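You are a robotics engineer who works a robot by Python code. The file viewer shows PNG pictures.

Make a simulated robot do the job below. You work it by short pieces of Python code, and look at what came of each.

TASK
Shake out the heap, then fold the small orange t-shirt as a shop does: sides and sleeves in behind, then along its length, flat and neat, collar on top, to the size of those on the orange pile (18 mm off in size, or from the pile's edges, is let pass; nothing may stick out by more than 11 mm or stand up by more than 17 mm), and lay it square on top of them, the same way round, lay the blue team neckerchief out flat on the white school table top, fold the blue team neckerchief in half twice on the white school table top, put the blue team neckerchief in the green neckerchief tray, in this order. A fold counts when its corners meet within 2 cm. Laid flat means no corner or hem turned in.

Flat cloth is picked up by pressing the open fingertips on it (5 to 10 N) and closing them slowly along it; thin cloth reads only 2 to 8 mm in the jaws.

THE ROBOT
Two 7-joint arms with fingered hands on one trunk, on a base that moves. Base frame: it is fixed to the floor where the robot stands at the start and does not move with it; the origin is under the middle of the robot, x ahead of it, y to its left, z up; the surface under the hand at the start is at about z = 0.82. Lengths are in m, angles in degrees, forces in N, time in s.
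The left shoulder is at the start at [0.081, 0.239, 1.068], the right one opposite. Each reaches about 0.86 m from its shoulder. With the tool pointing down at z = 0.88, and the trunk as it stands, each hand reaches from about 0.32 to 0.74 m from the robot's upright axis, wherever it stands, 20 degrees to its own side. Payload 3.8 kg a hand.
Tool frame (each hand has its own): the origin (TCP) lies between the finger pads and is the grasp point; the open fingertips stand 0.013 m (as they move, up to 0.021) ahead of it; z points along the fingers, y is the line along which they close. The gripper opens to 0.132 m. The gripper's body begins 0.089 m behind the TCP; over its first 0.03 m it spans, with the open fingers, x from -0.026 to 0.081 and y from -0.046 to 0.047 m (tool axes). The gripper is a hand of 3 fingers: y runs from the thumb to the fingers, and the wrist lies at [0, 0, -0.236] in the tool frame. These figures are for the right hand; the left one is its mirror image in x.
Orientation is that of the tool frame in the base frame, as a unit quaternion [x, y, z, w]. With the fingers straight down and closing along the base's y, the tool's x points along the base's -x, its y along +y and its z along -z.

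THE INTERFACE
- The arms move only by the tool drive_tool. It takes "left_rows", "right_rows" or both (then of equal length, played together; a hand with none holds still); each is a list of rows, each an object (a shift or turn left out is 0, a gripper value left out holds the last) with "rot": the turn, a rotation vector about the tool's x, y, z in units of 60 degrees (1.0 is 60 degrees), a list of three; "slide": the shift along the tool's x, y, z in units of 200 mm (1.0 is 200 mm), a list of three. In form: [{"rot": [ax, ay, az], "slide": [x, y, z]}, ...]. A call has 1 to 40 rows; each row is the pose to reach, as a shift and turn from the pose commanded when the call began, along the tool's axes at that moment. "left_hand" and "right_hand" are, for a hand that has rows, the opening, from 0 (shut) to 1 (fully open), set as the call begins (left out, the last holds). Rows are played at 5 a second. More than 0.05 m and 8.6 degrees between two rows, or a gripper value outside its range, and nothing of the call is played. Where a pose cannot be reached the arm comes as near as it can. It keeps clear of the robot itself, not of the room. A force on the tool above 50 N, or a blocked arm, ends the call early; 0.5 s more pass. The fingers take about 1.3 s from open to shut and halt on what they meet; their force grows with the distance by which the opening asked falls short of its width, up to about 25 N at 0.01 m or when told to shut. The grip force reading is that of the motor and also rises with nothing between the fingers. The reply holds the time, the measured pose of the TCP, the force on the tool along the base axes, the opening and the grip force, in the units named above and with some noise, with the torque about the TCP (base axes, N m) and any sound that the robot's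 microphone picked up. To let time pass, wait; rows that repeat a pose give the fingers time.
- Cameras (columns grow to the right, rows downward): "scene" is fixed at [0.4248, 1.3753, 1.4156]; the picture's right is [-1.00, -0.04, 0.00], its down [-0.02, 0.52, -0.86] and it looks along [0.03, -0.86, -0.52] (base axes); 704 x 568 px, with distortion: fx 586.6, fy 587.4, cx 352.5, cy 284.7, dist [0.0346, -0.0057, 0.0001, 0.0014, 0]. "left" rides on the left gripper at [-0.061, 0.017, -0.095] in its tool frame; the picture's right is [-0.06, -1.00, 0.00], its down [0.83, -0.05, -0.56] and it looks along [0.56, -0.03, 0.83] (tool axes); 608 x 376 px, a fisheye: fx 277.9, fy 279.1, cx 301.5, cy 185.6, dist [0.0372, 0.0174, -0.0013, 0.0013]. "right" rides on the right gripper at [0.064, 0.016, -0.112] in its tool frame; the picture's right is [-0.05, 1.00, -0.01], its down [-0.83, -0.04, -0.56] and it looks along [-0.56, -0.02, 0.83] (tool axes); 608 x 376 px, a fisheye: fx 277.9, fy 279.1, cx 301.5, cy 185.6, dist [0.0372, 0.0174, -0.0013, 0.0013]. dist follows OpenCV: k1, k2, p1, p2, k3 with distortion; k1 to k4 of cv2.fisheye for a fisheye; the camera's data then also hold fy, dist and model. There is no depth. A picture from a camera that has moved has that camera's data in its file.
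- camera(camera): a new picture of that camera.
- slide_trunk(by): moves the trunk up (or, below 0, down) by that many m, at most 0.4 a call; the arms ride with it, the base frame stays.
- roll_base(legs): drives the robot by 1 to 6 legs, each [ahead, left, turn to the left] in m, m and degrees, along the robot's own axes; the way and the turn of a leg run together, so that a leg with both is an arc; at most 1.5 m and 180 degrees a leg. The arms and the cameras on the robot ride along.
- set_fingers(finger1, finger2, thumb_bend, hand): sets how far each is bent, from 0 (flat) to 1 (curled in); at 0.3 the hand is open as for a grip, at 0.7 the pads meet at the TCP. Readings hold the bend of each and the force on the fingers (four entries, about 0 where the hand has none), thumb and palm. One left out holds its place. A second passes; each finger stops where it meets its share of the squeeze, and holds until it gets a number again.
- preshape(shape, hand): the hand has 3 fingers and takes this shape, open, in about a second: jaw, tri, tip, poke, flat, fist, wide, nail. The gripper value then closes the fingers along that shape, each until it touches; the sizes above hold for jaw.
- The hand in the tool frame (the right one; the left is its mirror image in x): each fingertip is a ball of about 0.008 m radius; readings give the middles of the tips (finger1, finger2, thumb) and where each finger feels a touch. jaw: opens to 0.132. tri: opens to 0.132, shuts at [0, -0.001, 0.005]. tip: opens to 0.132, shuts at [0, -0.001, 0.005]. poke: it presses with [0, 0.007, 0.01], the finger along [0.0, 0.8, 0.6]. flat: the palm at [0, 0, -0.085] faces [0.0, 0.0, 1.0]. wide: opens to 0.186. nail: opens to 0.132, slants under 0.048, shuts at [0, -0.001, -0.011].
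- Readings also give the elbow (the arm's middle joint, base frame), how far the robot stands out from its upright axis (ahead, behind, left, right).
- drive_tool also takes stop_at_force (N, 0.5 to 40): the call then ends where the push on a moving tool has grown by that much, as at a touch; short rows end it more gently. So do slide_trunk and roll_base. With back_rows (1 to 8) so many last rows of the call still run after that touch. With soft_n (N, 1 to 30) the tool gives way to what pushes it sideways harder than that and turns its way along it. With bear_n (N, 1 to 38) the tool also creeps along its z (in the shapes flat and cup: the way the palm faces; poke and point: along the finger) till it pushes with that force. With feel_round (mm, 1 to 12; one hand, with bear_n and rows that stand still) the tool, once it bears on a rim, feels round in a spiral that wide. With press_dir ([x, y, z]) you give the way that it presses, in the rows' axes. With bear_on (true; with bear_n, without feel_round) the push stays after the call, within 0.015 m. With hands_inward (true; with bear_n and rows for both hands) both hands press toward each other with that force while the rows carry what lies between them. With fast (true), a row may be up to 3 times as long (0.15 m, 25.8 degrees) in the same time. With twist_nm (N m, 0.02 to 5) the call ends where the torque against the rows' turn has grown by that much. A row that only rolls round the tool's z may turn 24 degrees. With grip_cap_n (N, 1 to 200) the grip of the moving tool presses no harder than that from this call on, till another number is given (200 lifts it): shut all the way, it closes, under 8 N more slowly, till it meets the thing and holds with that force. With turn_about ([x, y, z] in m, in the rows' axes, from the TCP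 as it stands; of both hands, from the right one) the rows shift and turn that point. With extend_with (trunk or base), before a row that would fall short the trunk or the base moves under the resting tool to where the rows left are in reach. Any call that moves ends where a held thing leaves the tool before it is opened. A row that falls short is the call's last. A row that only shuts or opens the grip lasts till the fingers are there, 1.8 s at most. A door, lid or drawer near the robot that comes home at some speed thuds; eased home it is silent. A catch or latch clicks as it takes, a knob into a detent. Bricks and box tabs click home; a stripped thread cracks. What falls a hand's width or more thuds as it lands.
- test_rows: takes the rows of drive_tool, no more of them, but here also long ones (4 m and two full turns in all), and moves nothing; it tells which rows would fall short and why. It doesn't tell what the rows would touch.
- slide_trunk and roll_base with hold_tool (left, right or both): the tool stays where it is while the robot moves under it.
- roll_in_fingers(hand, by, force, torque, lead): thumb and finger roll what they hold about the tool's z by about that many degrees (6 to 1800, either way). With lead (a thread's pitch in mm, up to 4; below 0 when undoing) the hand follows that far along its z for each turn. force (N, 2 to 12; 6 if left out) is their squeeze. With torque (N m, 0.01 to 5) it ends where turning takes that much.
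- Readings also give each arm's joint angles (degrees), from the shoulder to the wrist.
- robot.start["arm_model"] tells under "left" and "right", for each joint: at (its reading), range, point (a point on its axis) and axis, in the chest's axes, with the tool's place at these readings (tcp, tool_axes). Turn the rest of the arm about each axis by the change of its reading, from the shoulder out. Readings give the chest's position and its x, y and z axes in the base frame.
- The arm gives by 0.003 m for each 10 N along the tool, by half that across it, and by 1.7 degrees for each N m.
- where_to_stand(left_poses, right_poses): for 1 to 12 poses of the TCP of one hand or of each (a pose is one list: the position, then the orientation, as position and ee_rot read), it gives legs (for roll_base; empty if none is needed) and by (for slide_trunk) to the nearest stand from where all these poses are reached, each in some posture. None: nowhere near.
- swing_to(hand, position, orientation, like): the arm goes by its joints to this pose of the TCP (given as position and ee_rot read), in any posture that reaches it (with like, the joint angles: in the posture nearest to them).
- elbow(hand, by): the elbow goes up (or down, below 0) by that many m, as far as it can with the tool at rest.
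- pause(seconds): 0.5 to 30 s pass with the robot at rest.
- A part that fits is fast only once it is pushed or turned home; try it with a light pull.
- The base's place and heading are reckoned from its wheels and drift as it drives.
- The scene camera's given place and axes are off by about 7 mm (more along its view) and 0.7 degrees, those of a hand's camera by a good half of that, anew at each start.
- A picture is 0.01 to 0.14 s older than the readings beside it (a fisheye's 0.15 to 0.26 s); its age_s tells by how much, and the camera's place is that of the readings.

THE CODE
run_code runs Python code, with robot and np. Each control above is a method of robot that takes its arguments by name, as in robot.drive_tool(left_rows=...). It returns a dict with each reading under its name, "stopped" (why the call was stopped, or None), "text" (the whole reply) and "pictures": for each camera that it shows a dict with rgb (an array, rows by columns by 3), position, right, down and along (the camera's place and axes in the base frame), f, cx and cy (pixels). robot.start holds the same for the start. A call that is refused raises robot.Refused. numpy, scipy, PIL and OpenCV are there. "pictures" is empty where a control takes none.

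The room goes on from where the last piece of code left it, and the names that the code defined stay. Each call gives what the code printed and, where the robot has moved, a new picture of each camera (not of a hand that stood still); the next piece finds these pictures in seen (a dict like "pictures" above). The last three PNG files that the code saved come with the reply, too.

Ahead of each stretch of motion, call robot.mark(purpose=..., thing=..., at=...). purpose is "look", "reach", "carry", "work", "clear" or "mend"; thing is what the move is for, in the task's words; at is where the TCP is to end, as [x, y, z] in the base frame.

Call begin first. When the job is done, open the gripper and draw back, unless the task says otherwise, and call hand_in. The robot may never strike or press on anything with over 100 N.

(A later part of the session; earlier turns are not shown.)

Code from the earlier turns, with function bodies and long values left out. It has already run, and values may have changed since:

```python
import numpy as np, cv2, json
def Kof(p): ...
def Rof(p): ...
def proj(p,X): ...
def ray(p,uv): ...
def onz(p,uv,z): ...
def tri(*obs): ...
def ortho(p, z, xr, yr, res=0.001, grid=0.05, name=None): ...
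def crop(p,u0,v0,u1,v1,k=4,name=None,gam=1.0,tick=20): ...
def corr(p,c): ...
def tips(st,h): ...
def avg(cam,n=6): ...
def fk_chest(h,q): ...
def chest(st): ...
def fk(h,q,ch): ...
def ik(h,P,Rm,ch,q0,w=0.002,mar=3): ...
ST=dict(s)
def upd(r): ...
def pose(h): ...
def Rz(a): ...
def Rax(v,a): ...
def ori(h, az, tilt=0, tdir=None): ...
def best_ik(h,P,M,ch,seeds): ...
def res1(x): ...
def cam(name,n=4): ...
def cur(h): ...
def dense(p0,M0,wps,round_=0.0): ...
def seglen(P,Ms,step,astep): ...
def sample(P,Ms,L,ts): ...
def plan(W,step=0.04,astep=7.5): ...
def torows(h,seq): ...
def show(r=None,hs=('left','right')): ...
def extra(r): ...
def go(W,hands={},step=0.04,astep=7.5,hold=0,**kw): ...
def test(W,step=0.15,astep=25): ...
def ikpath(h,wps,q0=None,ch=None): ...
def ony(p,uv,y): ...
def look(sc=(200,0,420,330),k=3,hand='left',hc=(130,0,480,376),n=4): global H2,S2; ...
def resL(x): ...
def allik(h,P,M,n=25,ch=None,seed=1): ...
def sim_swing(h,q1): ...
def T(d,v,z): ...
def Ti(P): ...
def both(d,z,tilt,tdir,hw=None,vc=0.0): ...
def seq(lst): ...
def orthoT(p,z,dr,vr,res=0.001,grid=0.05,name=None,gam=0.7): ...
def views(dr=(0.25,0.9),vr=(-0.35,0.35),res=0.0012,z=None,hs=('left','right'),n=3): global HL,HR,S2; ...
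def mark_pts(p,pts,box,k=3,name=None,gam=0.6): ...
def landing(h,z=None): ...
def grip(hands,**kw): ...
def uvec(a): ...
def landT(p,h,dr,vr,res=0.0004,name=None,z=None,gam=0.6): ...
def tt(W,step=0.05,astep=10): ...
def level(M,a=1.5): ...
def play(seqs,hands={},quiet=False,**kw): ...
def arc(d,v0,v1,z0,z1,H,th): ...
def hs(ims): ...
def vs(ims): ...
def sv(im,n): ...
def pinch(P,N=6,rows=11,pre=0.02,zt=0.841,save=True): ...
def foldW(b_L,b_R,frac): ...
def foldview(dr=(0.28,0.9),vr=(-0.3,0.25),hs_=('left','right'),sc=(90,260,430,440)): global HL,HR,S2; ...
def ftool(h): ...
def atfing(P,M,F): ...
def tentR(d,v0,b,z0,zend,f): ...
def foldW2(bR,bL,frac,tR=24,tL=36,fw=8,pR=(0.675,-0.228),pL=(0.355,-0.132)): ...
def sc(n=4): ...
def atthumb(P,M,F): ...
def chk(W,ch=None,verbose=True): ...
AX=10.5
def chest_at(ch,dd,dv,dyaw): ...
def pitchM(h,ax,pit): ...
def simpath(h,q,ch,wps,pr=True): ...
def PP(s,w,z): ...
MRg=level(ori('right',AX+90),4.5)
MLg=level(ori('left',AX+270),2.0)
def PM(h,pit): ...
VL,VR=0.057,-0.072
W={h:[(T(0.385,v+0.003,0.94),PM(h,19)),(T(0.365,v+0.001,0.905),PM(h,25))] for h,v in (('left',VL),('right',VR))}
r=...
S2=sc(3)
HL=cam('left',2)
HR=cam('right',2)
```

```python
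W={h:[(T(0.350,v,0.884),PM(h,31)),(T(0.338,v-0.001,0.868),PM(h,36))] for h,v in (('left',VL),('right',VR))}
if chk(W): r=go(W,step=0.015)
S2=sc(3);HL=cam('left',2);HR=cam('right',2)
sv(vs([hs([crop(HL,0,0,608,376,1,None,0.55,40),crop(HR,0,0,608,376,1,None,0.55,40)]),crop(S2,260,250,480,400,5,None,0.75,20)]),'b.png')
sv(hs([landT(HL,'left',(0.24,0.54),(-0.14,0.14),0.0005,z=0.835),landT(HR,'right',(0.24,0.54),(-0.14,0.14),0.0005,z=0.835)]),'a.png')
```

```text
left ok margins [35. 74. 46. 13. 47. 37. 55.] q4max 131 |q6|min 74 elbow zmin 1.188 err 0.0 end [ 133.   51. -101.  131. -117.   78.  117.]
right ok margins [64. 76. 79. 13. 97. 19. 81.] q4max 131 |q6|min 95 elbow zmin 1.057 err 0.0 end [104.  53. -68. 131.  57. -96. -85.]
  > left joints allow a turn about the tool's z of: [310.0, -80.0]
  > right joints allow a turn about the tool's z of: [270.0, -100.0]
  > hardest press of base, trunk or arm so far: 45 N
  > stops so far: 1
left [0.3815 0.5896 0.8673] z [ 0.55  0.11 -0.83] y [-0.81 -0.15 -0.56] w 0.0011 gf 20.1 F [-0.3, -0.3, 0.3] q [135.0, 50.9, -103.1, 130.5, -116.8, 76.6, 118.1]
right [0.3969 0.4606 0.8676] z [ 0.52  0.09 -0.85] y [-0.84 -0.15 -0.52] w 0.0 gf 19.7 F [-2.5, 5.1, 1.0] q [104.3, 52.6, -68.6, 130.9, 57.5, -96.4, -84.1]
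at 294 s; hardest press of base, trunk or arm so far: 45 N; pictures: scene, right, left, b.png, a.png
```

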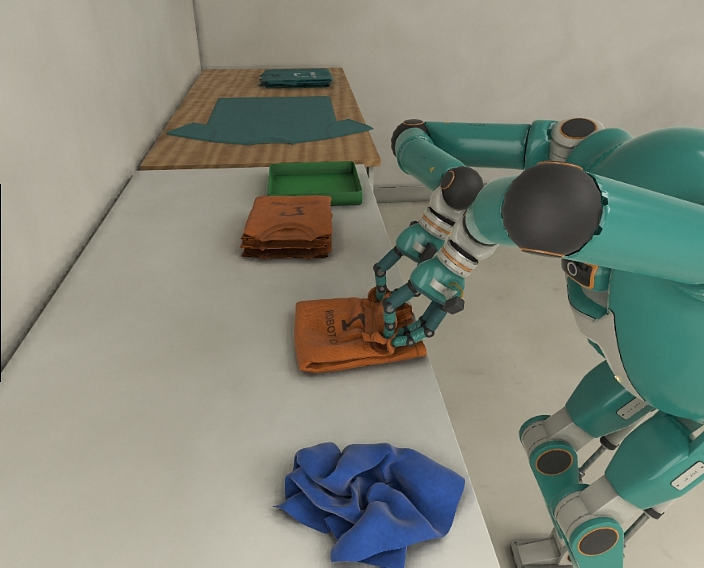

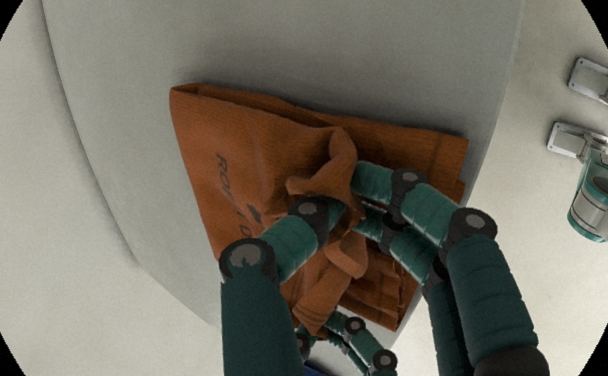

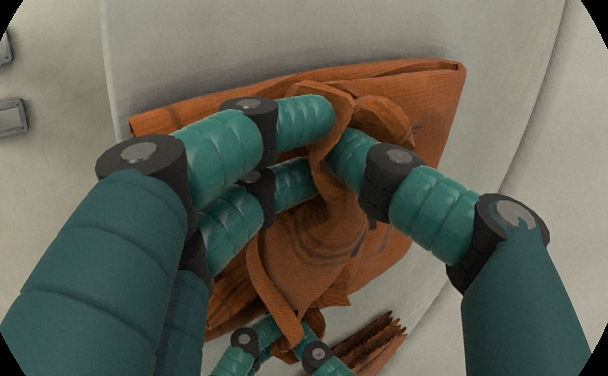

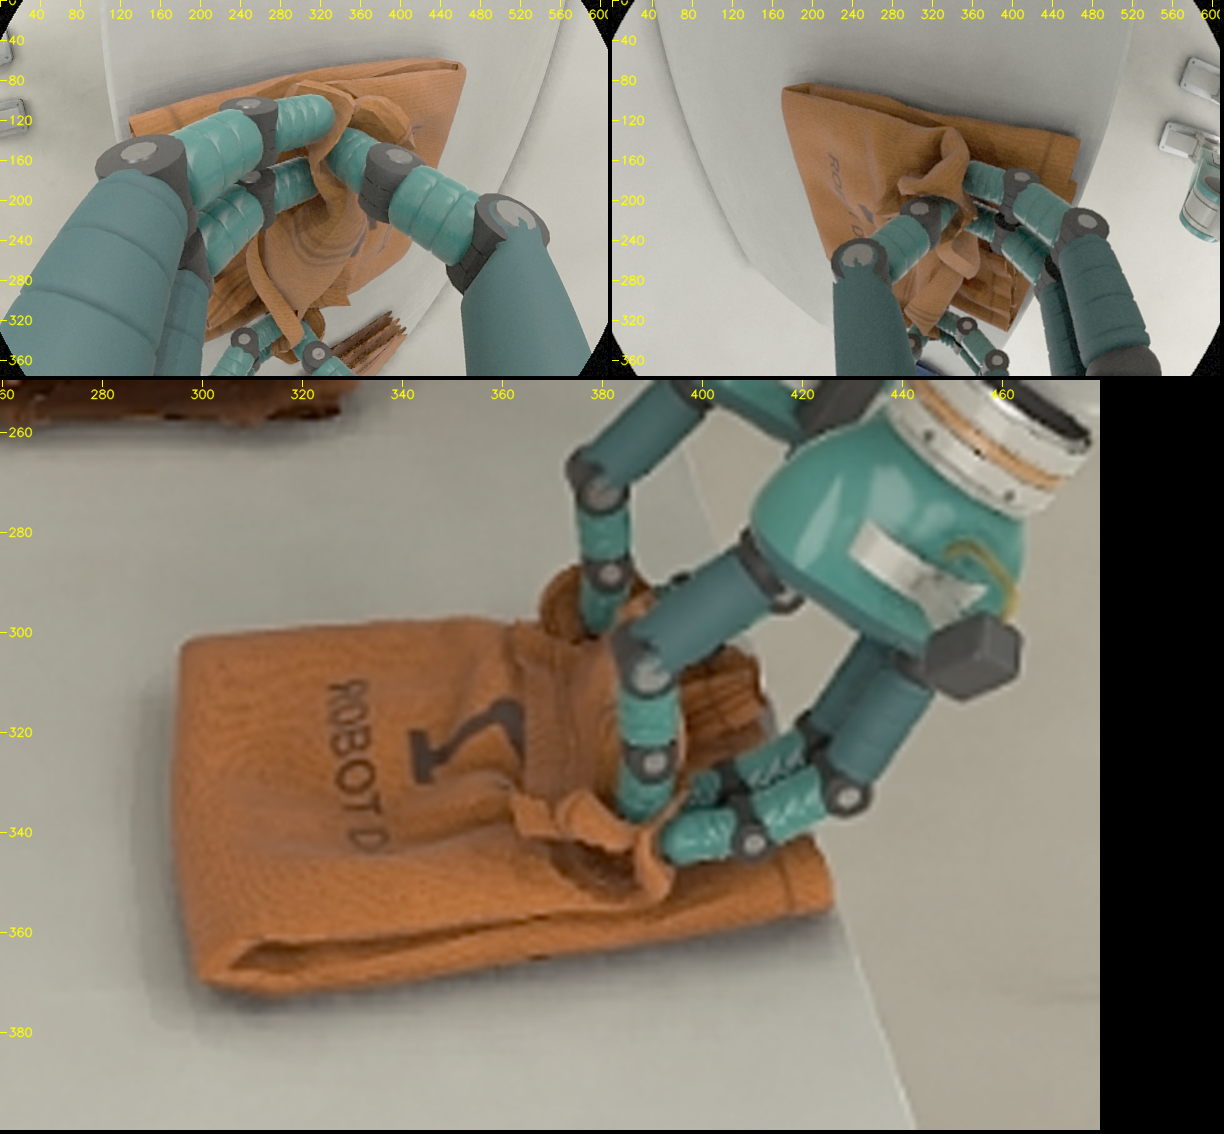

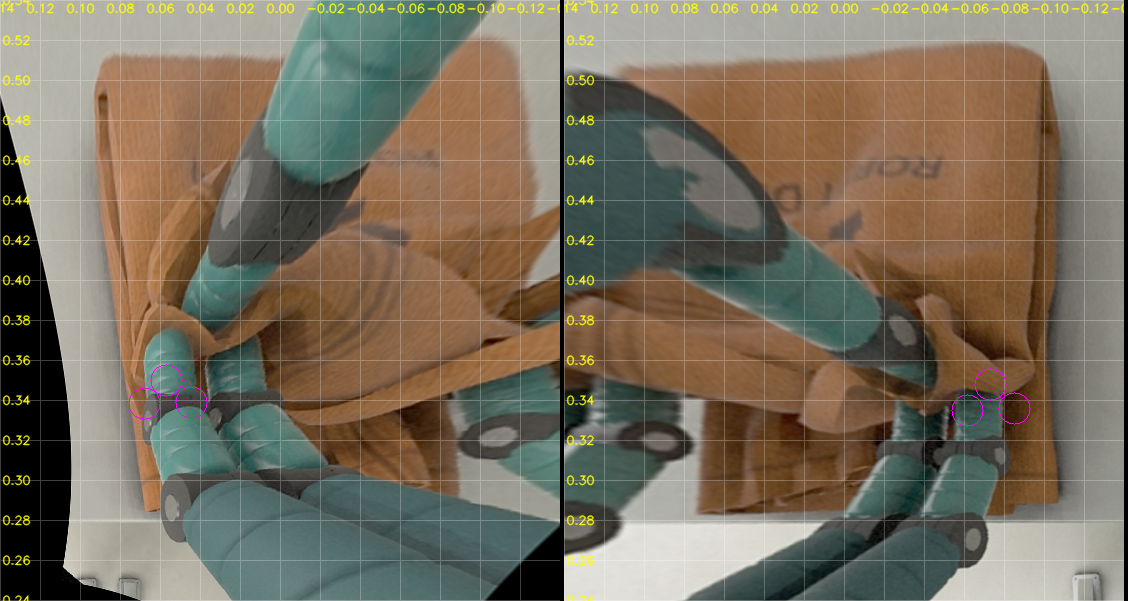

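```python
W={h:[(T(0.336,v-0.001,0.878),PM(h,28))] for h,v in (('left',VL),('right',VR))}
if chk(W): r=go(W,step=0.008,astep=3,hands={'left':0.045,'right':0.045},grip_cap_n=200)
S2=sc(3);HL=cam('left',2);HR=cam('right',2)
sv(vs([hs([crop(HL,0,0,608,376,1,None,0.55,40),crop(HR,0,0,608,376,1,None,0.55,40)]),crop(S2,260,250,480,400,5,None,0.75,20)]),'b.png')
sv(hs([landT(HL,'left',(0.24,0.54),(-0.14,0.14),0.0005,z=0.85),landT(HR,'right',(0.24,0.54),(-0.14,0.14),0.0005,z=0.85)]),'a.png')
```

```text
left ok margins [34. 77. 47. 18. 59. 42. 64.] q4max 126 |q6|min 73 elbow zmin 1.200 err 0.0 end [ 136.   54. -100.  126. -105.   73.  108.]
right ok margins [64. 76. 82. 18. 95. 19. 83.] q4max 126 |q6|min 96 elbow zmin 1.067 err 0.0 end [106.  53. -65. 126.  69. -96. -89.]
  > left joints allow a turn about the tool's z of: [280.0, -70.0]
  > right joints allow a turn about the tool's z of: [270.0, -90.0]
  > hardest press of base, trunk or arm so far: 45 N
  > stops so far: 1
left [0.3791 0.5883 0.8783] z [ 0.43  0.08 -0.9 ] y [-0.88 -0.16 -0.44] w 0.0458 gf 0.0 F [-0.6, 0.2, -0.1] q [136.5, 53.3, -101.0, 125.9, -104.4, 72.5, 107.9]
right [0.3957 0.4606 0.8784] z [ 0.39  0.08 -0.92] y [-0.9  -0.17 -0.4 ] w 0.0454 gf 0.0 F [-2.6, 5.0, 0.8] q [105.6, 53.2, -65.1, 125.6, 68.4, -95.2, -89.5]
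at 295 s; hardest press of base, trunk or arm so far: 45 N; pictures: scene, right, left, b.png, a.png
```

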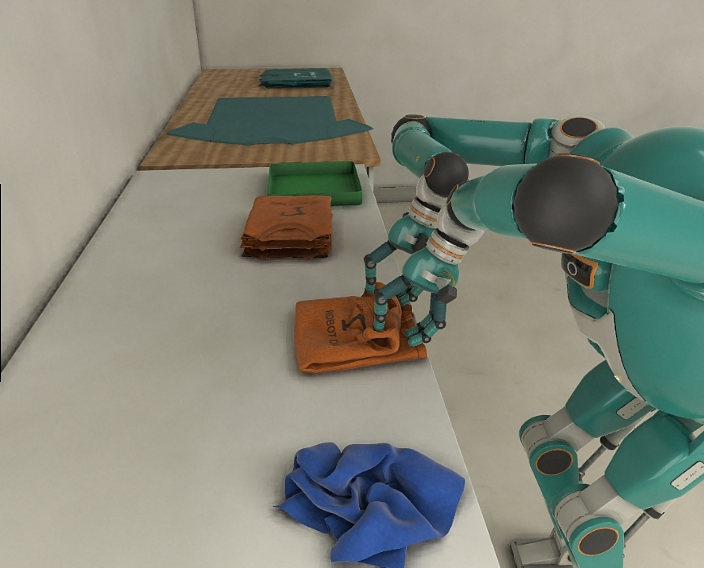

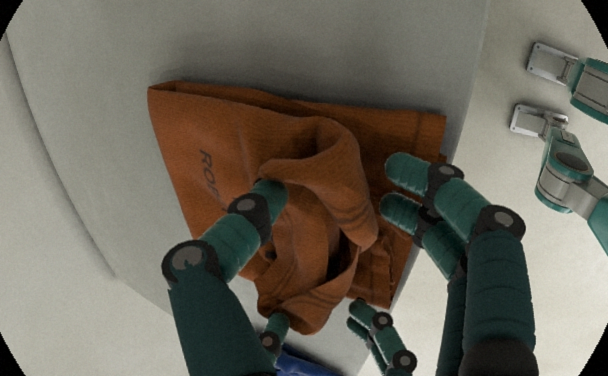

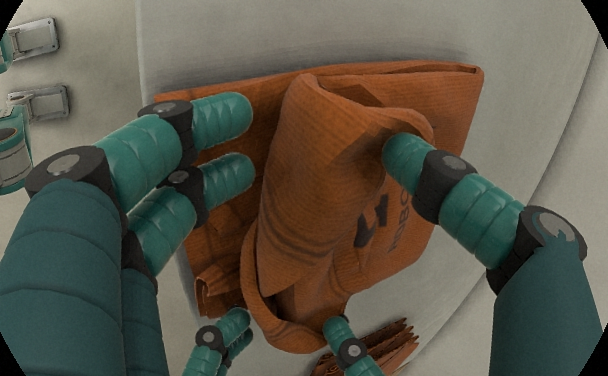

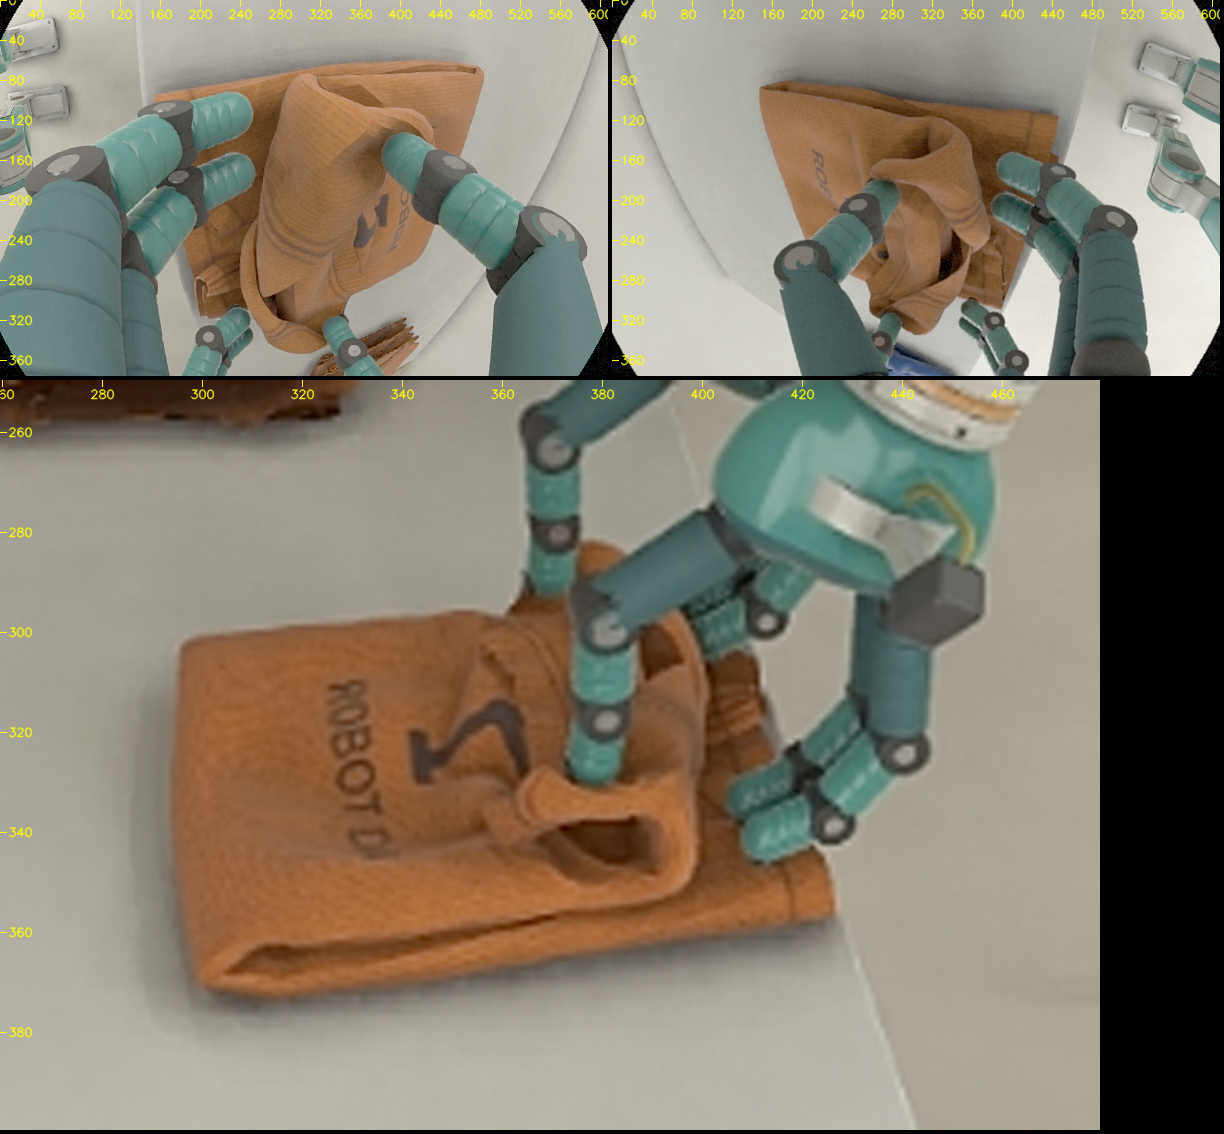

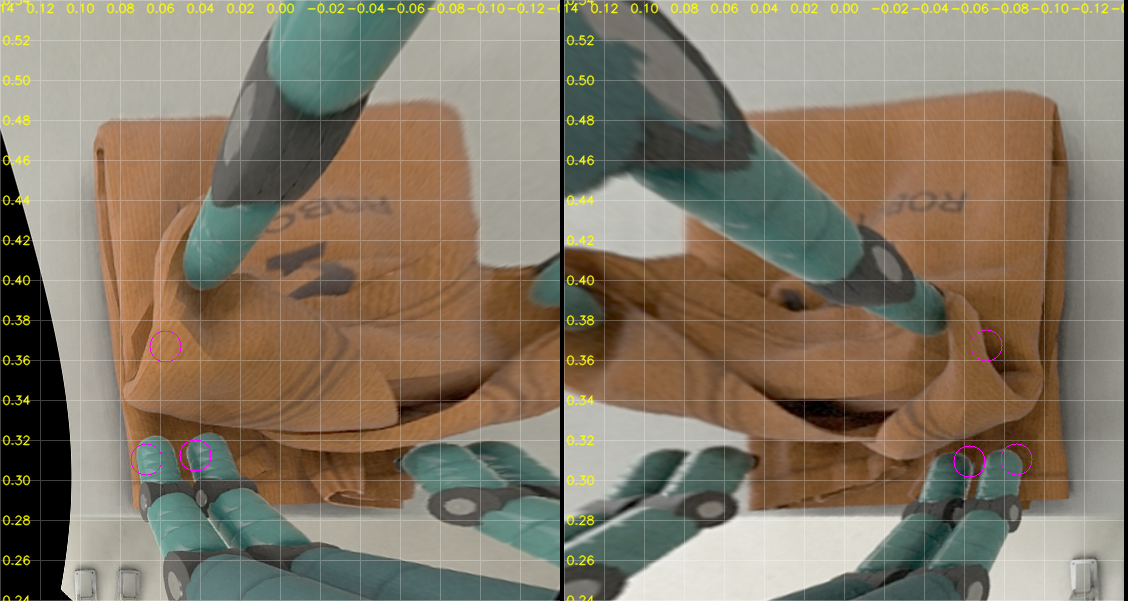

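```python
FL=ftool('left');FR=ftool('right');FF={'left':FL,'right':FR}
print([Ti(t).round(3) for t in tips(ST,'left')],[Ti(t).round(3) for t in tips(ST,'right')])
pth=[(0.364,0.880,25),(0.340,0.879,19),(0.315,0.876,12)]
W={h:[(atthumb(T(d,v,z),PM(h,p),FF[h]),PM(h,p)) for d,z,p in pth] for h,v in (('left',0.055),('right',-0.069))}
if chk(W):
    robot.mark(purpose='work',thing='small orange t-shirt',at=list(map(float,W['left'][-1][0])))
    r=go(W,step=0.012,astep=4)
S2=sc(3);HL=cam('left',2);HR=cam('right',2)
sv(vs([hs([crop(HL,0,0,608,376,1,None,0.55,40),crop(HR,0,0,608,376,1,None,0.55,40)]),crop(S2,260,250,480,400,5,None,0.75,20)]),'b.png')
```

```text
[array([0.31 , 0.067, 0.86 ]), array([0.312, 0.042, 0.861]), array([0.367, 0.057, 0.889])] [array([ 0.31 , -0.086,  0.861]), array([ 0.309, -0.063,  0.861]), array([ 0.367, -0.071,  0.887])]
left ok margins [34. 77. 48. 19. 68. 43. 68.] q4max 125 |q6|min 72 elbow zmin 1.200 err 0.0 end [135.  55. -97. 124. -86.  72. 100.]
right ok margins [64. 74. 83. 20. 78. 17. 82.] q4max 124 |q6|min 97 elbow zmin 1.067 err 0.0 end [106.  51. -62. 123.  86. -98. -90.]
  > left joints allow a turn about the tool's z of: [270.0, -70.0]
  > right joints allow a turn about the tool's z of: [260.0, -80.0]
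  > hardest press of base, trunk or arm so far: 45 N
  > stops so far: 1
left [0.3264 0.5792 0.8737] z [ 0.17  0.02 -0.98] y [-0.97 -0.18 -0.17] w 0.0456 gf 0.1 F [-0.7, 0.3, 0.0] q [134.4, 55.0, -96.5, 124.5, -87.0, 71.6, 100.0]
right [0.3422 0.4559 0.8762] z [ 0.13  0.02 -0.99] y [-0.97 -0.18 -0.13] w 0.0456 gf 0.1 F [-2.0, 5.2, 0.9] q [106.1, 51.4, -62.8, 122.7, 85.5, -97.7, -89.5]
at 297 s; hardest press of base, trunk or arm so far: 45 N; pictures: scene, right, left, b.png
```

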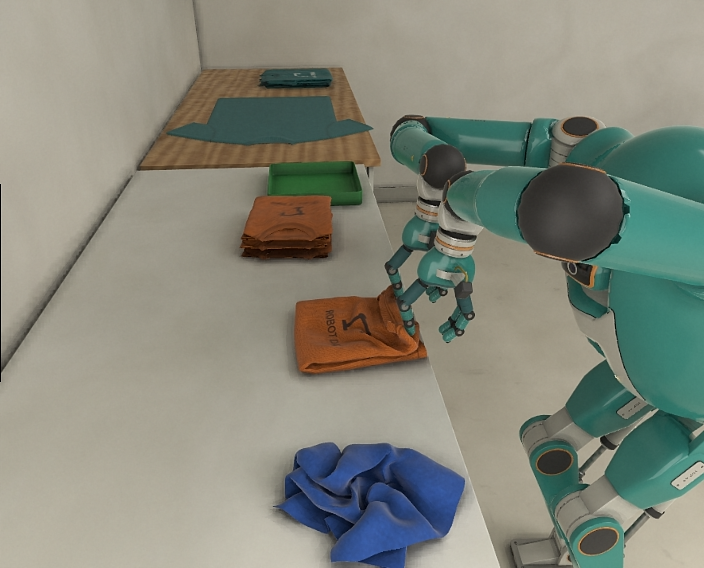

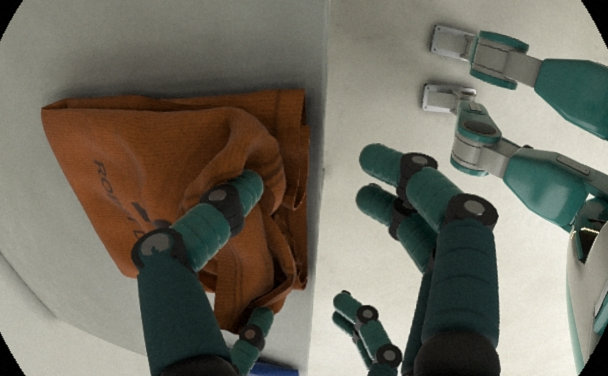

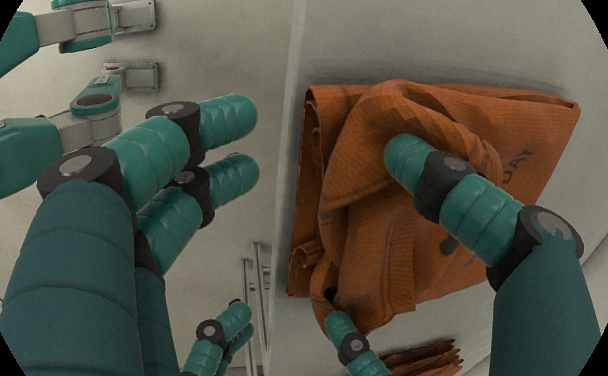

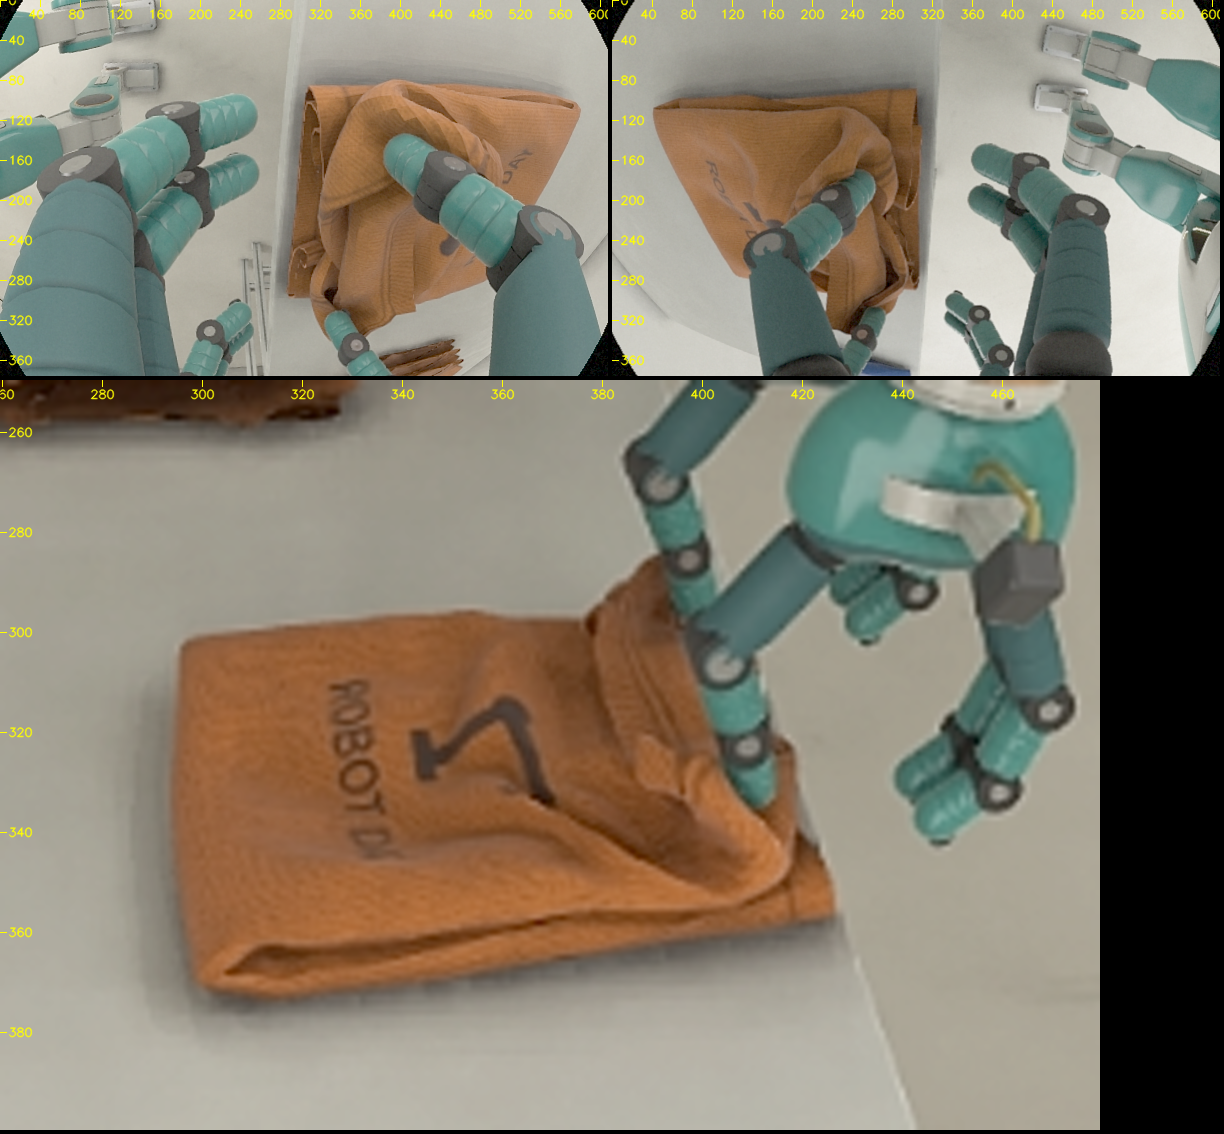

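```python
pth=[(0.292,0.868,6),(0.272,0.858,2),(0.250,0.846,-2)]
W={h:[(atthumb(T(d,v,z),PM(h,p),FF[h]),PM(h,p)) for d,z,p in pth] for h,v in (('left',0.054),('right',-0.071))}
if chk(W): r=go(W,step=0.012,astep=4)
S2=sc(3);HL=cam('left',2);HR=cam('right',2)
sv(vs([hs([crop(HL,0,0,608,376,1,None,0.55,40),crop(HR,0,0,608,376,1,None,0.55,40)]),crop(S2,270,250,490,400,5,None,0.75,20)]),'b.png')
```

```text
left ok margins [37. 77. 52. 18. 84. 43. 74.] q4max 126 |q6|min 70 elbow zmin 1.180 err 0.0 end [130.  54. -95. 126. -76.  70.  98.]
right ok margins [66. 73. 85. 20. 68. 17. 83.] q4max 124 |q6|min 97 elbow zmin 1.050 err 0.0 end [102.  50. -62. 124.  96. -97. -87.]
  > left joints allow a turn about the tool's z of: [270.0, -100.0]
  > right joints allow a turn about the tool's z of: [260.0, -80.0]
  > hardest press of base, trunk or arm so far: 45 N
  > stops so far: 1
left [0.2621 0.5709 0.8517] z [-0.07 -0.01 -1.  ] y [-0.98 -0.18  0.07] w 0.0456 gf 0.1 F [-0.7, 0.3, -0.1] q [131.1, 54.3, -95.7, 126.0, -75.7, 70.1, 97.7]
right [0.2785 0.4473 0.853 ] z [-0.11 -0.02 -0.99] y [-0.98 -0.18  0.11] w 0.0456 gf 0.0 F [-1.1, 5.8, 1.1] q [102.0, 49.9, -62.1, 123.9, 96.0, -97.6, -86.2]
at 298 s; hardest press of base, trunk or arm so far: 45 N; pictures: scene, right, left, b.png
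```

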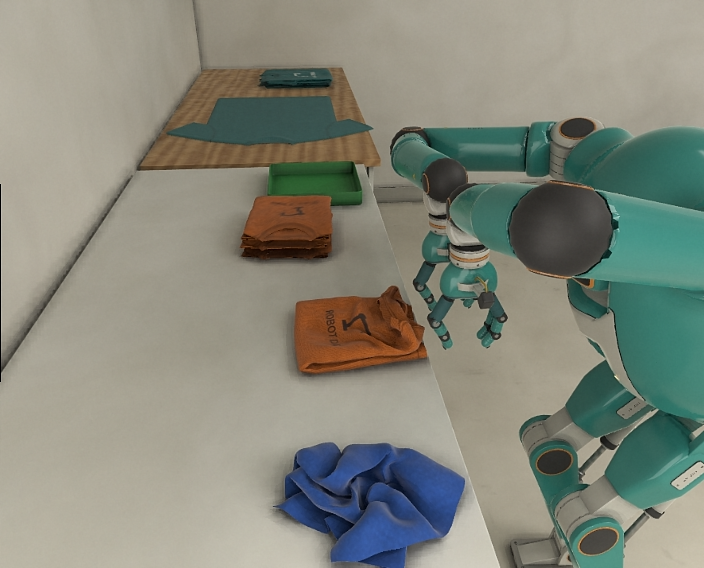

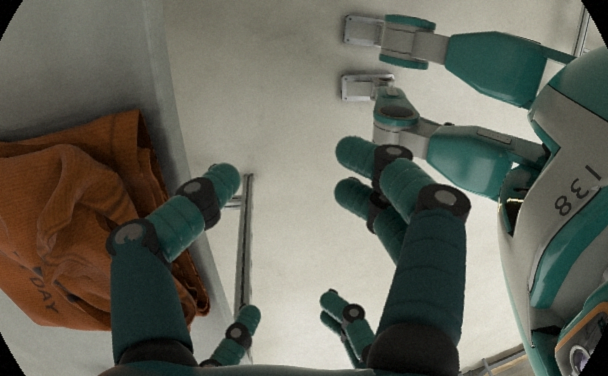

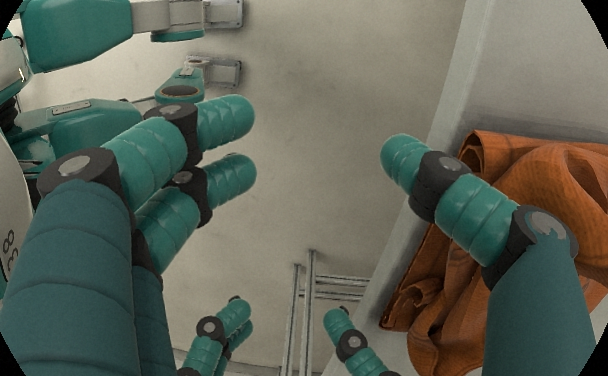

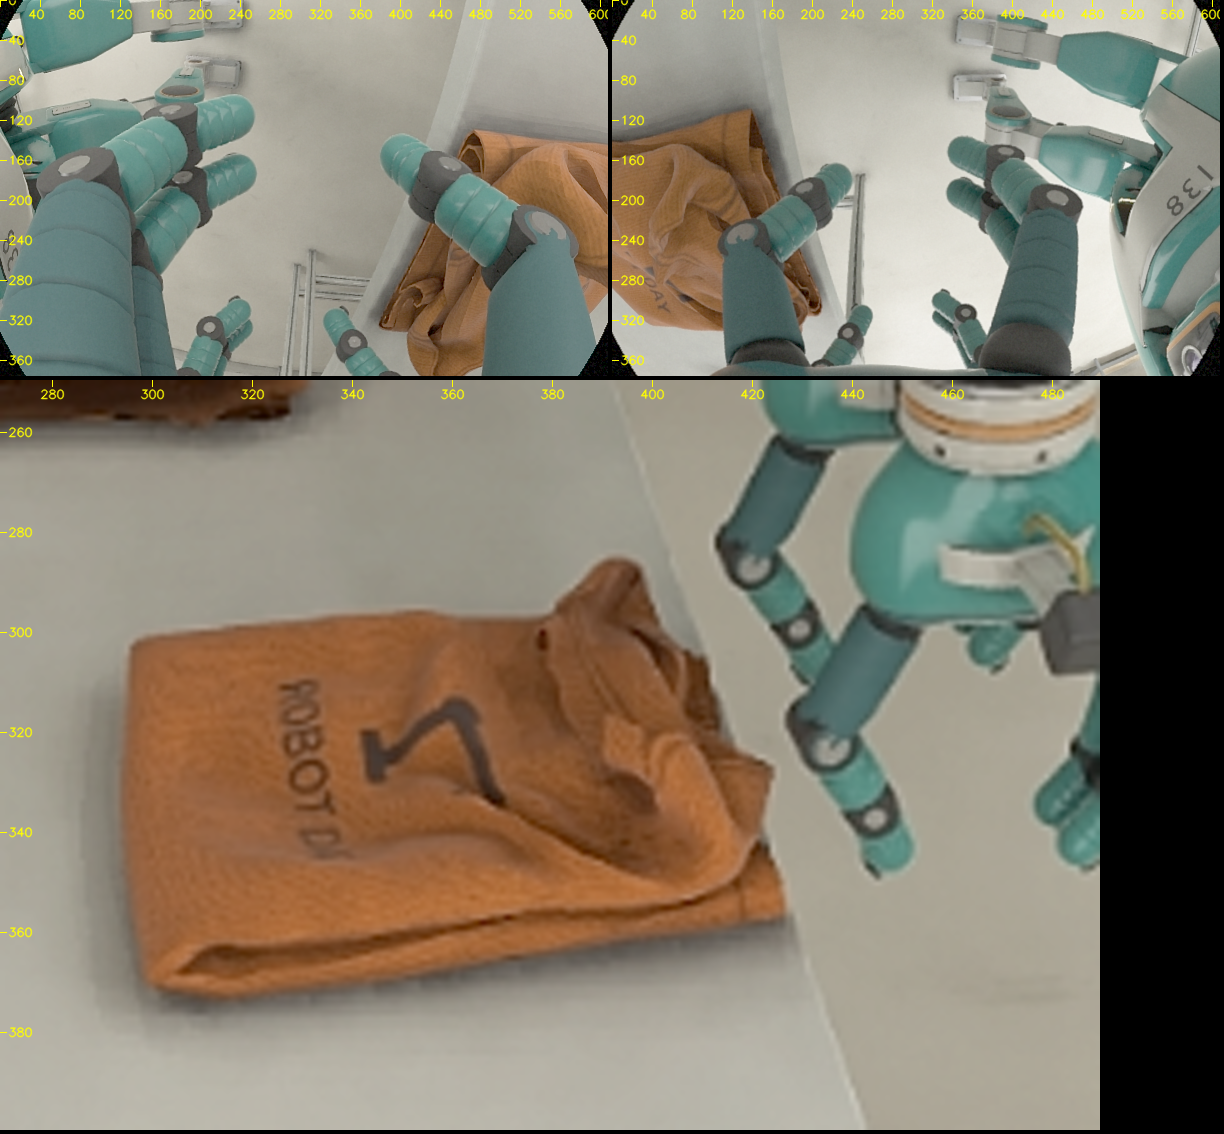

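```python
Fw=np.array([[0.012,0.063,0.005],[-0.012,0.063,0.005],[0,-0.064,0.004]])
pth=[(0.275,0.905,0),(0.33,0.922,2),(0.375,0.905,4),(0.382,0.872,4)]
W={h:[(atthumb(T(d,v,z),PM(h,p),Fw),PM(h,p)) for d,z,p in pth] for h,v in (('left',0.048),('right',-0.068))}
W0={h:[(pose(h)[0]+np.array([0,0,0.04]),pose(h)[1])]+W[h] for h in W}
if chk(W0):
    robot.mark(purpose='work',thing='small orange t-shirt',at=list(map(float,W['left'][-1][0])))
    r=go({h:W0[h][:1] for h in W},step=0.04,quiet=True)
    r=go(W,step=0.03,hands={'left':0.11,'right':0.11})
FL=ftool('left');FR=ftool('right');FF={'left':FL,'right':FR}
print([Ti(t).round(3) for t in tips(ST,'left')],[Ti(t).round(3) for t in tips(ST,'right')])
S2=sc(3);HL=cam('left',2);HR=cam('right',2)
sv(vs([hs([crop(HL,0,0,608,376,1,None,0.55,40),crop(HR,0,0,608,376,1,None,0.55,40)]),crop(S2,270,250,490,400,5,None,0.75,20)]),'b.png')
```

```text
left ok margins [32. 75. 52. 18. 87. 37. 74.] q4max 126 |q6|min 73 elbow zmin 1.184 err 0.0 end [132.  52. -95. 109. -77.  74.  85.]
right ok margins [60. 73. 85. 20. 60. 12. 71.] q4max 124 |q6|min 99 elbow zmin 1.066 err 0.0 end [ 106.   50.  -62.  108.   91.  -99. -101.]
  > left joints allow a turn about the tool's z of: [270.0, -80.0]
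  > right joints allow a turn about the tool's z of: [260.0, -80.0]
  > hardest press of base, trunk or arm so far: 45 N
  > stops so far: 1
  > left joints allow a turn about the tool's z of: [260.0, -90.0]
  > right joints allow a turn about the tool's z of: [270.0, -70.0]
  > hardest press of base, trunk or arm so far: 45 N
  > stops so far: 1
left [0.3627 0.5749 0.8736] z [ 0.03  0.01 -1.  ] y [-0.98 -0.18 -0.03] w 0.1105 gf 0.2 F [-0.9, 0.6, 0.2] q [131.5, 52.1, -94.7, 109.5, -76.8, 74.5, 85.2]
right [0.3774 0.4604 0.8767] z [-0.01 -0.   -1.  ] y [-0.98 -0.18  0.01] w 0.1092 gf 0.1 F [-1.6, 5.6, 1.1] q [108.4, 50.5, -64.8, 108.4, 92.9, -96.7, -101.2]
[array([0.255, 0.052, 0.867]), array([0.256, 0.029, 0.865]), array([0.382, 0.047, 0.872])] [array([ 0.256, -0.087,  0.872]), array([ 0.255, -0.063,  0.872]), array([ 0.381, -0.067,  0.872])]
at 301 s; hardest press of base, trunk or arm so far: 45 N; pictures: scene, right, left, b.png
```

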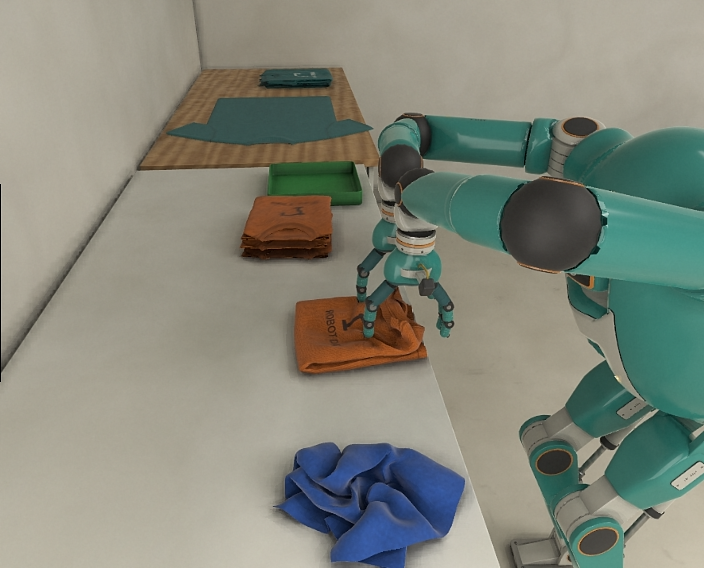

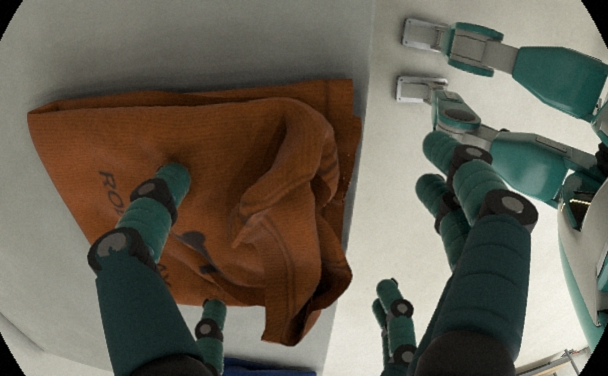

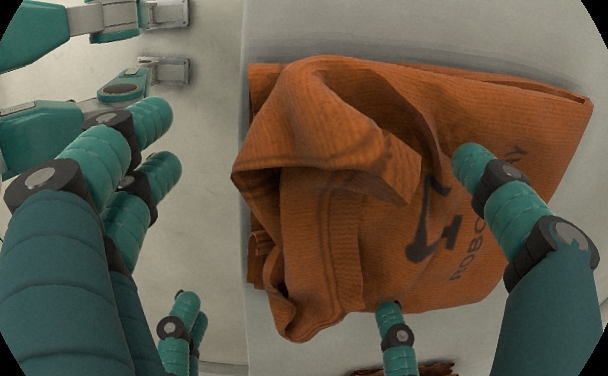

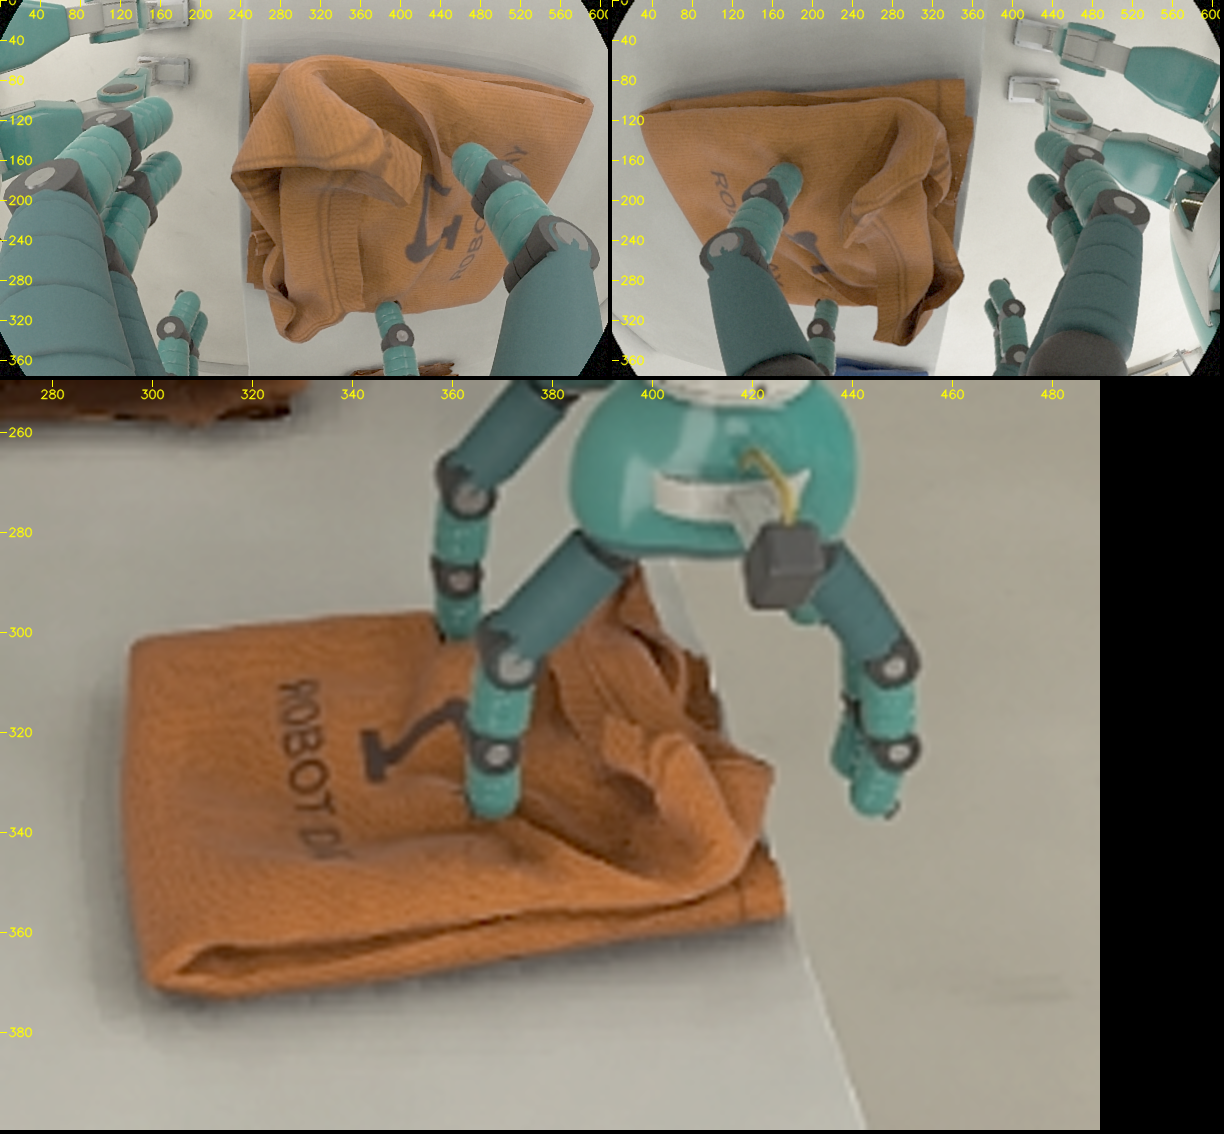

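```python
pth=[(0.345,0.872,3),(0.315,0.874,0),(0.290,0.872,-3)]
W={h:[(atthumb(T(d,v,z),PM(h,p),FF[h]),PM(h,p)) for d,z,p in pth] for h,v in (('left',0.046),('right',-0.068))}
if chk(W): r=go(W,step=0.014,astep=4)
S2=sc(3);HL=cam('left',2);HR=cam('right',2)
sv(vs([hs([crop(HL,0,0,608,376,1,None,0.55,40),crop(HR,0,0,608,376,1,None,0.55,40)]),crop(S2,270,250,490,400,5,None,0.75,20)]),'b.png')
```

```text
left ok margins [37. 76. 53. 22. 88. 41. 78.] q4max 122 |q6|min 74 elbow zmin 1.186 err 0.0 end [133.  54. -92. 122. -70.  74.  94.]
right ok margins [62. 74. 83. 23. 62. 18. 76.] q4max 121 |q6|min 97 elbow zmin 1.078 err 0.0 end [108.  52. -63. 121. 102. -97. -89.]
  > left joints allow a turn about the tool's z of: [270.0, -100.0]
  > right joints allow a turn about the tool's z of: [270.0, -80.0]
  > hardest press of base, trunk or arm so far: 45 N
  > stops so far: 1
left [0.272  0.5623 0.8811] z [-0.08 -0.02 -1.  ] y [-0.98 -0.18  0.09] w 0.1105 gf 0.1 F [-0.4, 0.6, -0.1] q [133.2, 54.3, -93.3, 122.4, -70.3, 72.7, 94.3]
right [0.2876 0.4484 0.8838] z [-0.13 -0.03 -0.99] y [-0.97 -0.18  0.13] w 0.1092 gf 0.0 F [-0.8, 5.4, 0.9] q [107.9, 51.5, -63.5, 120.9, 101.9, -97.0, -88.7]
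at 303 s; hardest press of base, trunk or arm so far: 45 N; pictures: scene, right, left, b.png
```

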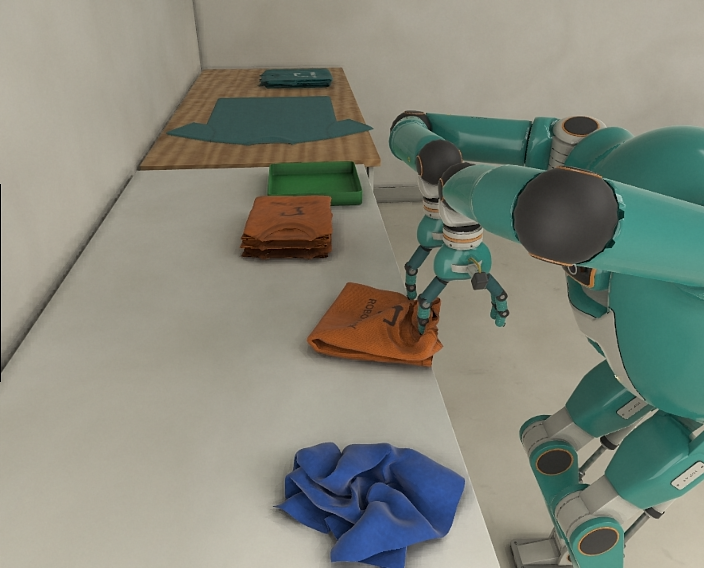

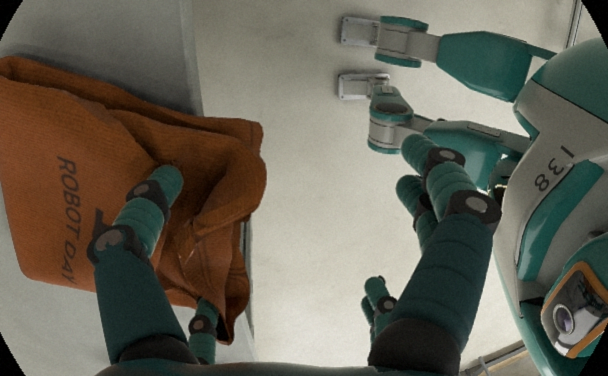

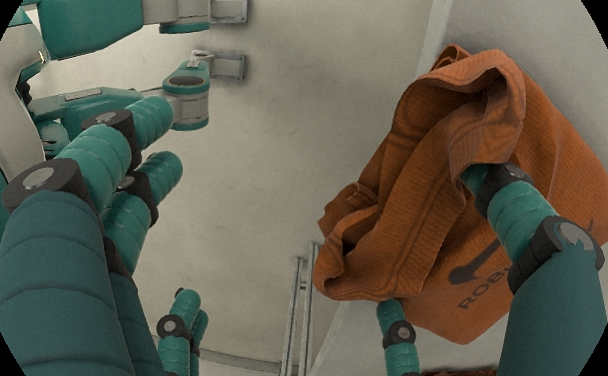

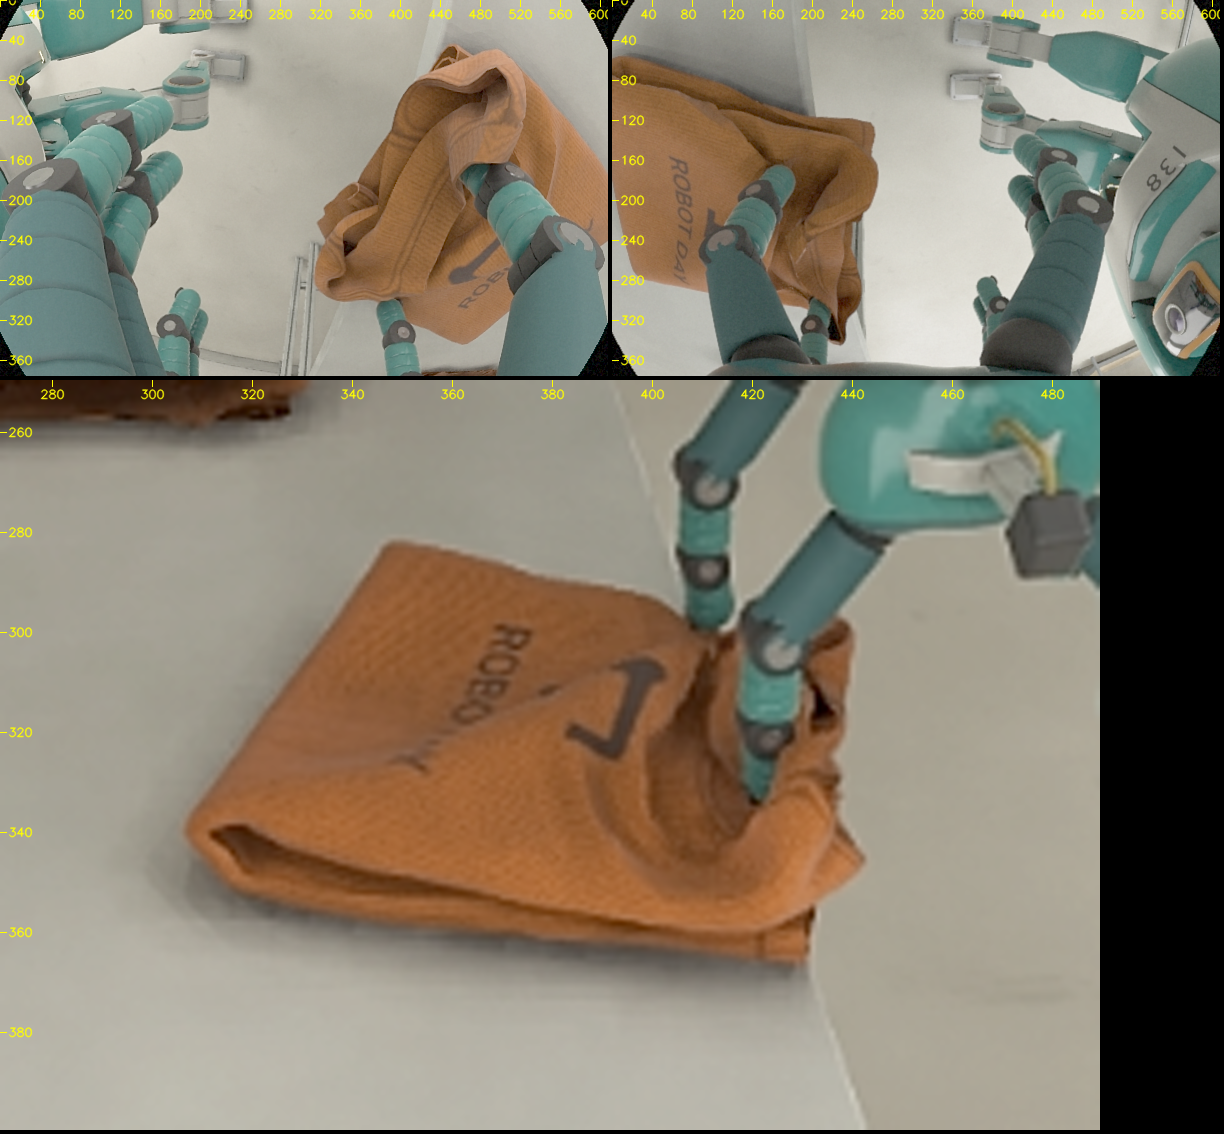

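```python
S2=sc(6);HL=cam('left',4);HR=cam('right',4)
sv(hs([crop(HR,0,40,280,360,3,None,0.5,20),crop(HL,300,30,608,360,3,None,0.55,20)]),'a.png')
crop(S2,295,270,455,380,9,'b.png',0.75,10)
orthoT(S2,0.84,(0.20,0.56),(-0.22,0.16),0.0005,0.02,name='c.png');
```

```text
at 303 s; hardest press of base, trunk or arm so far: 45 N; pictures: a.png, b.png, c.png
```

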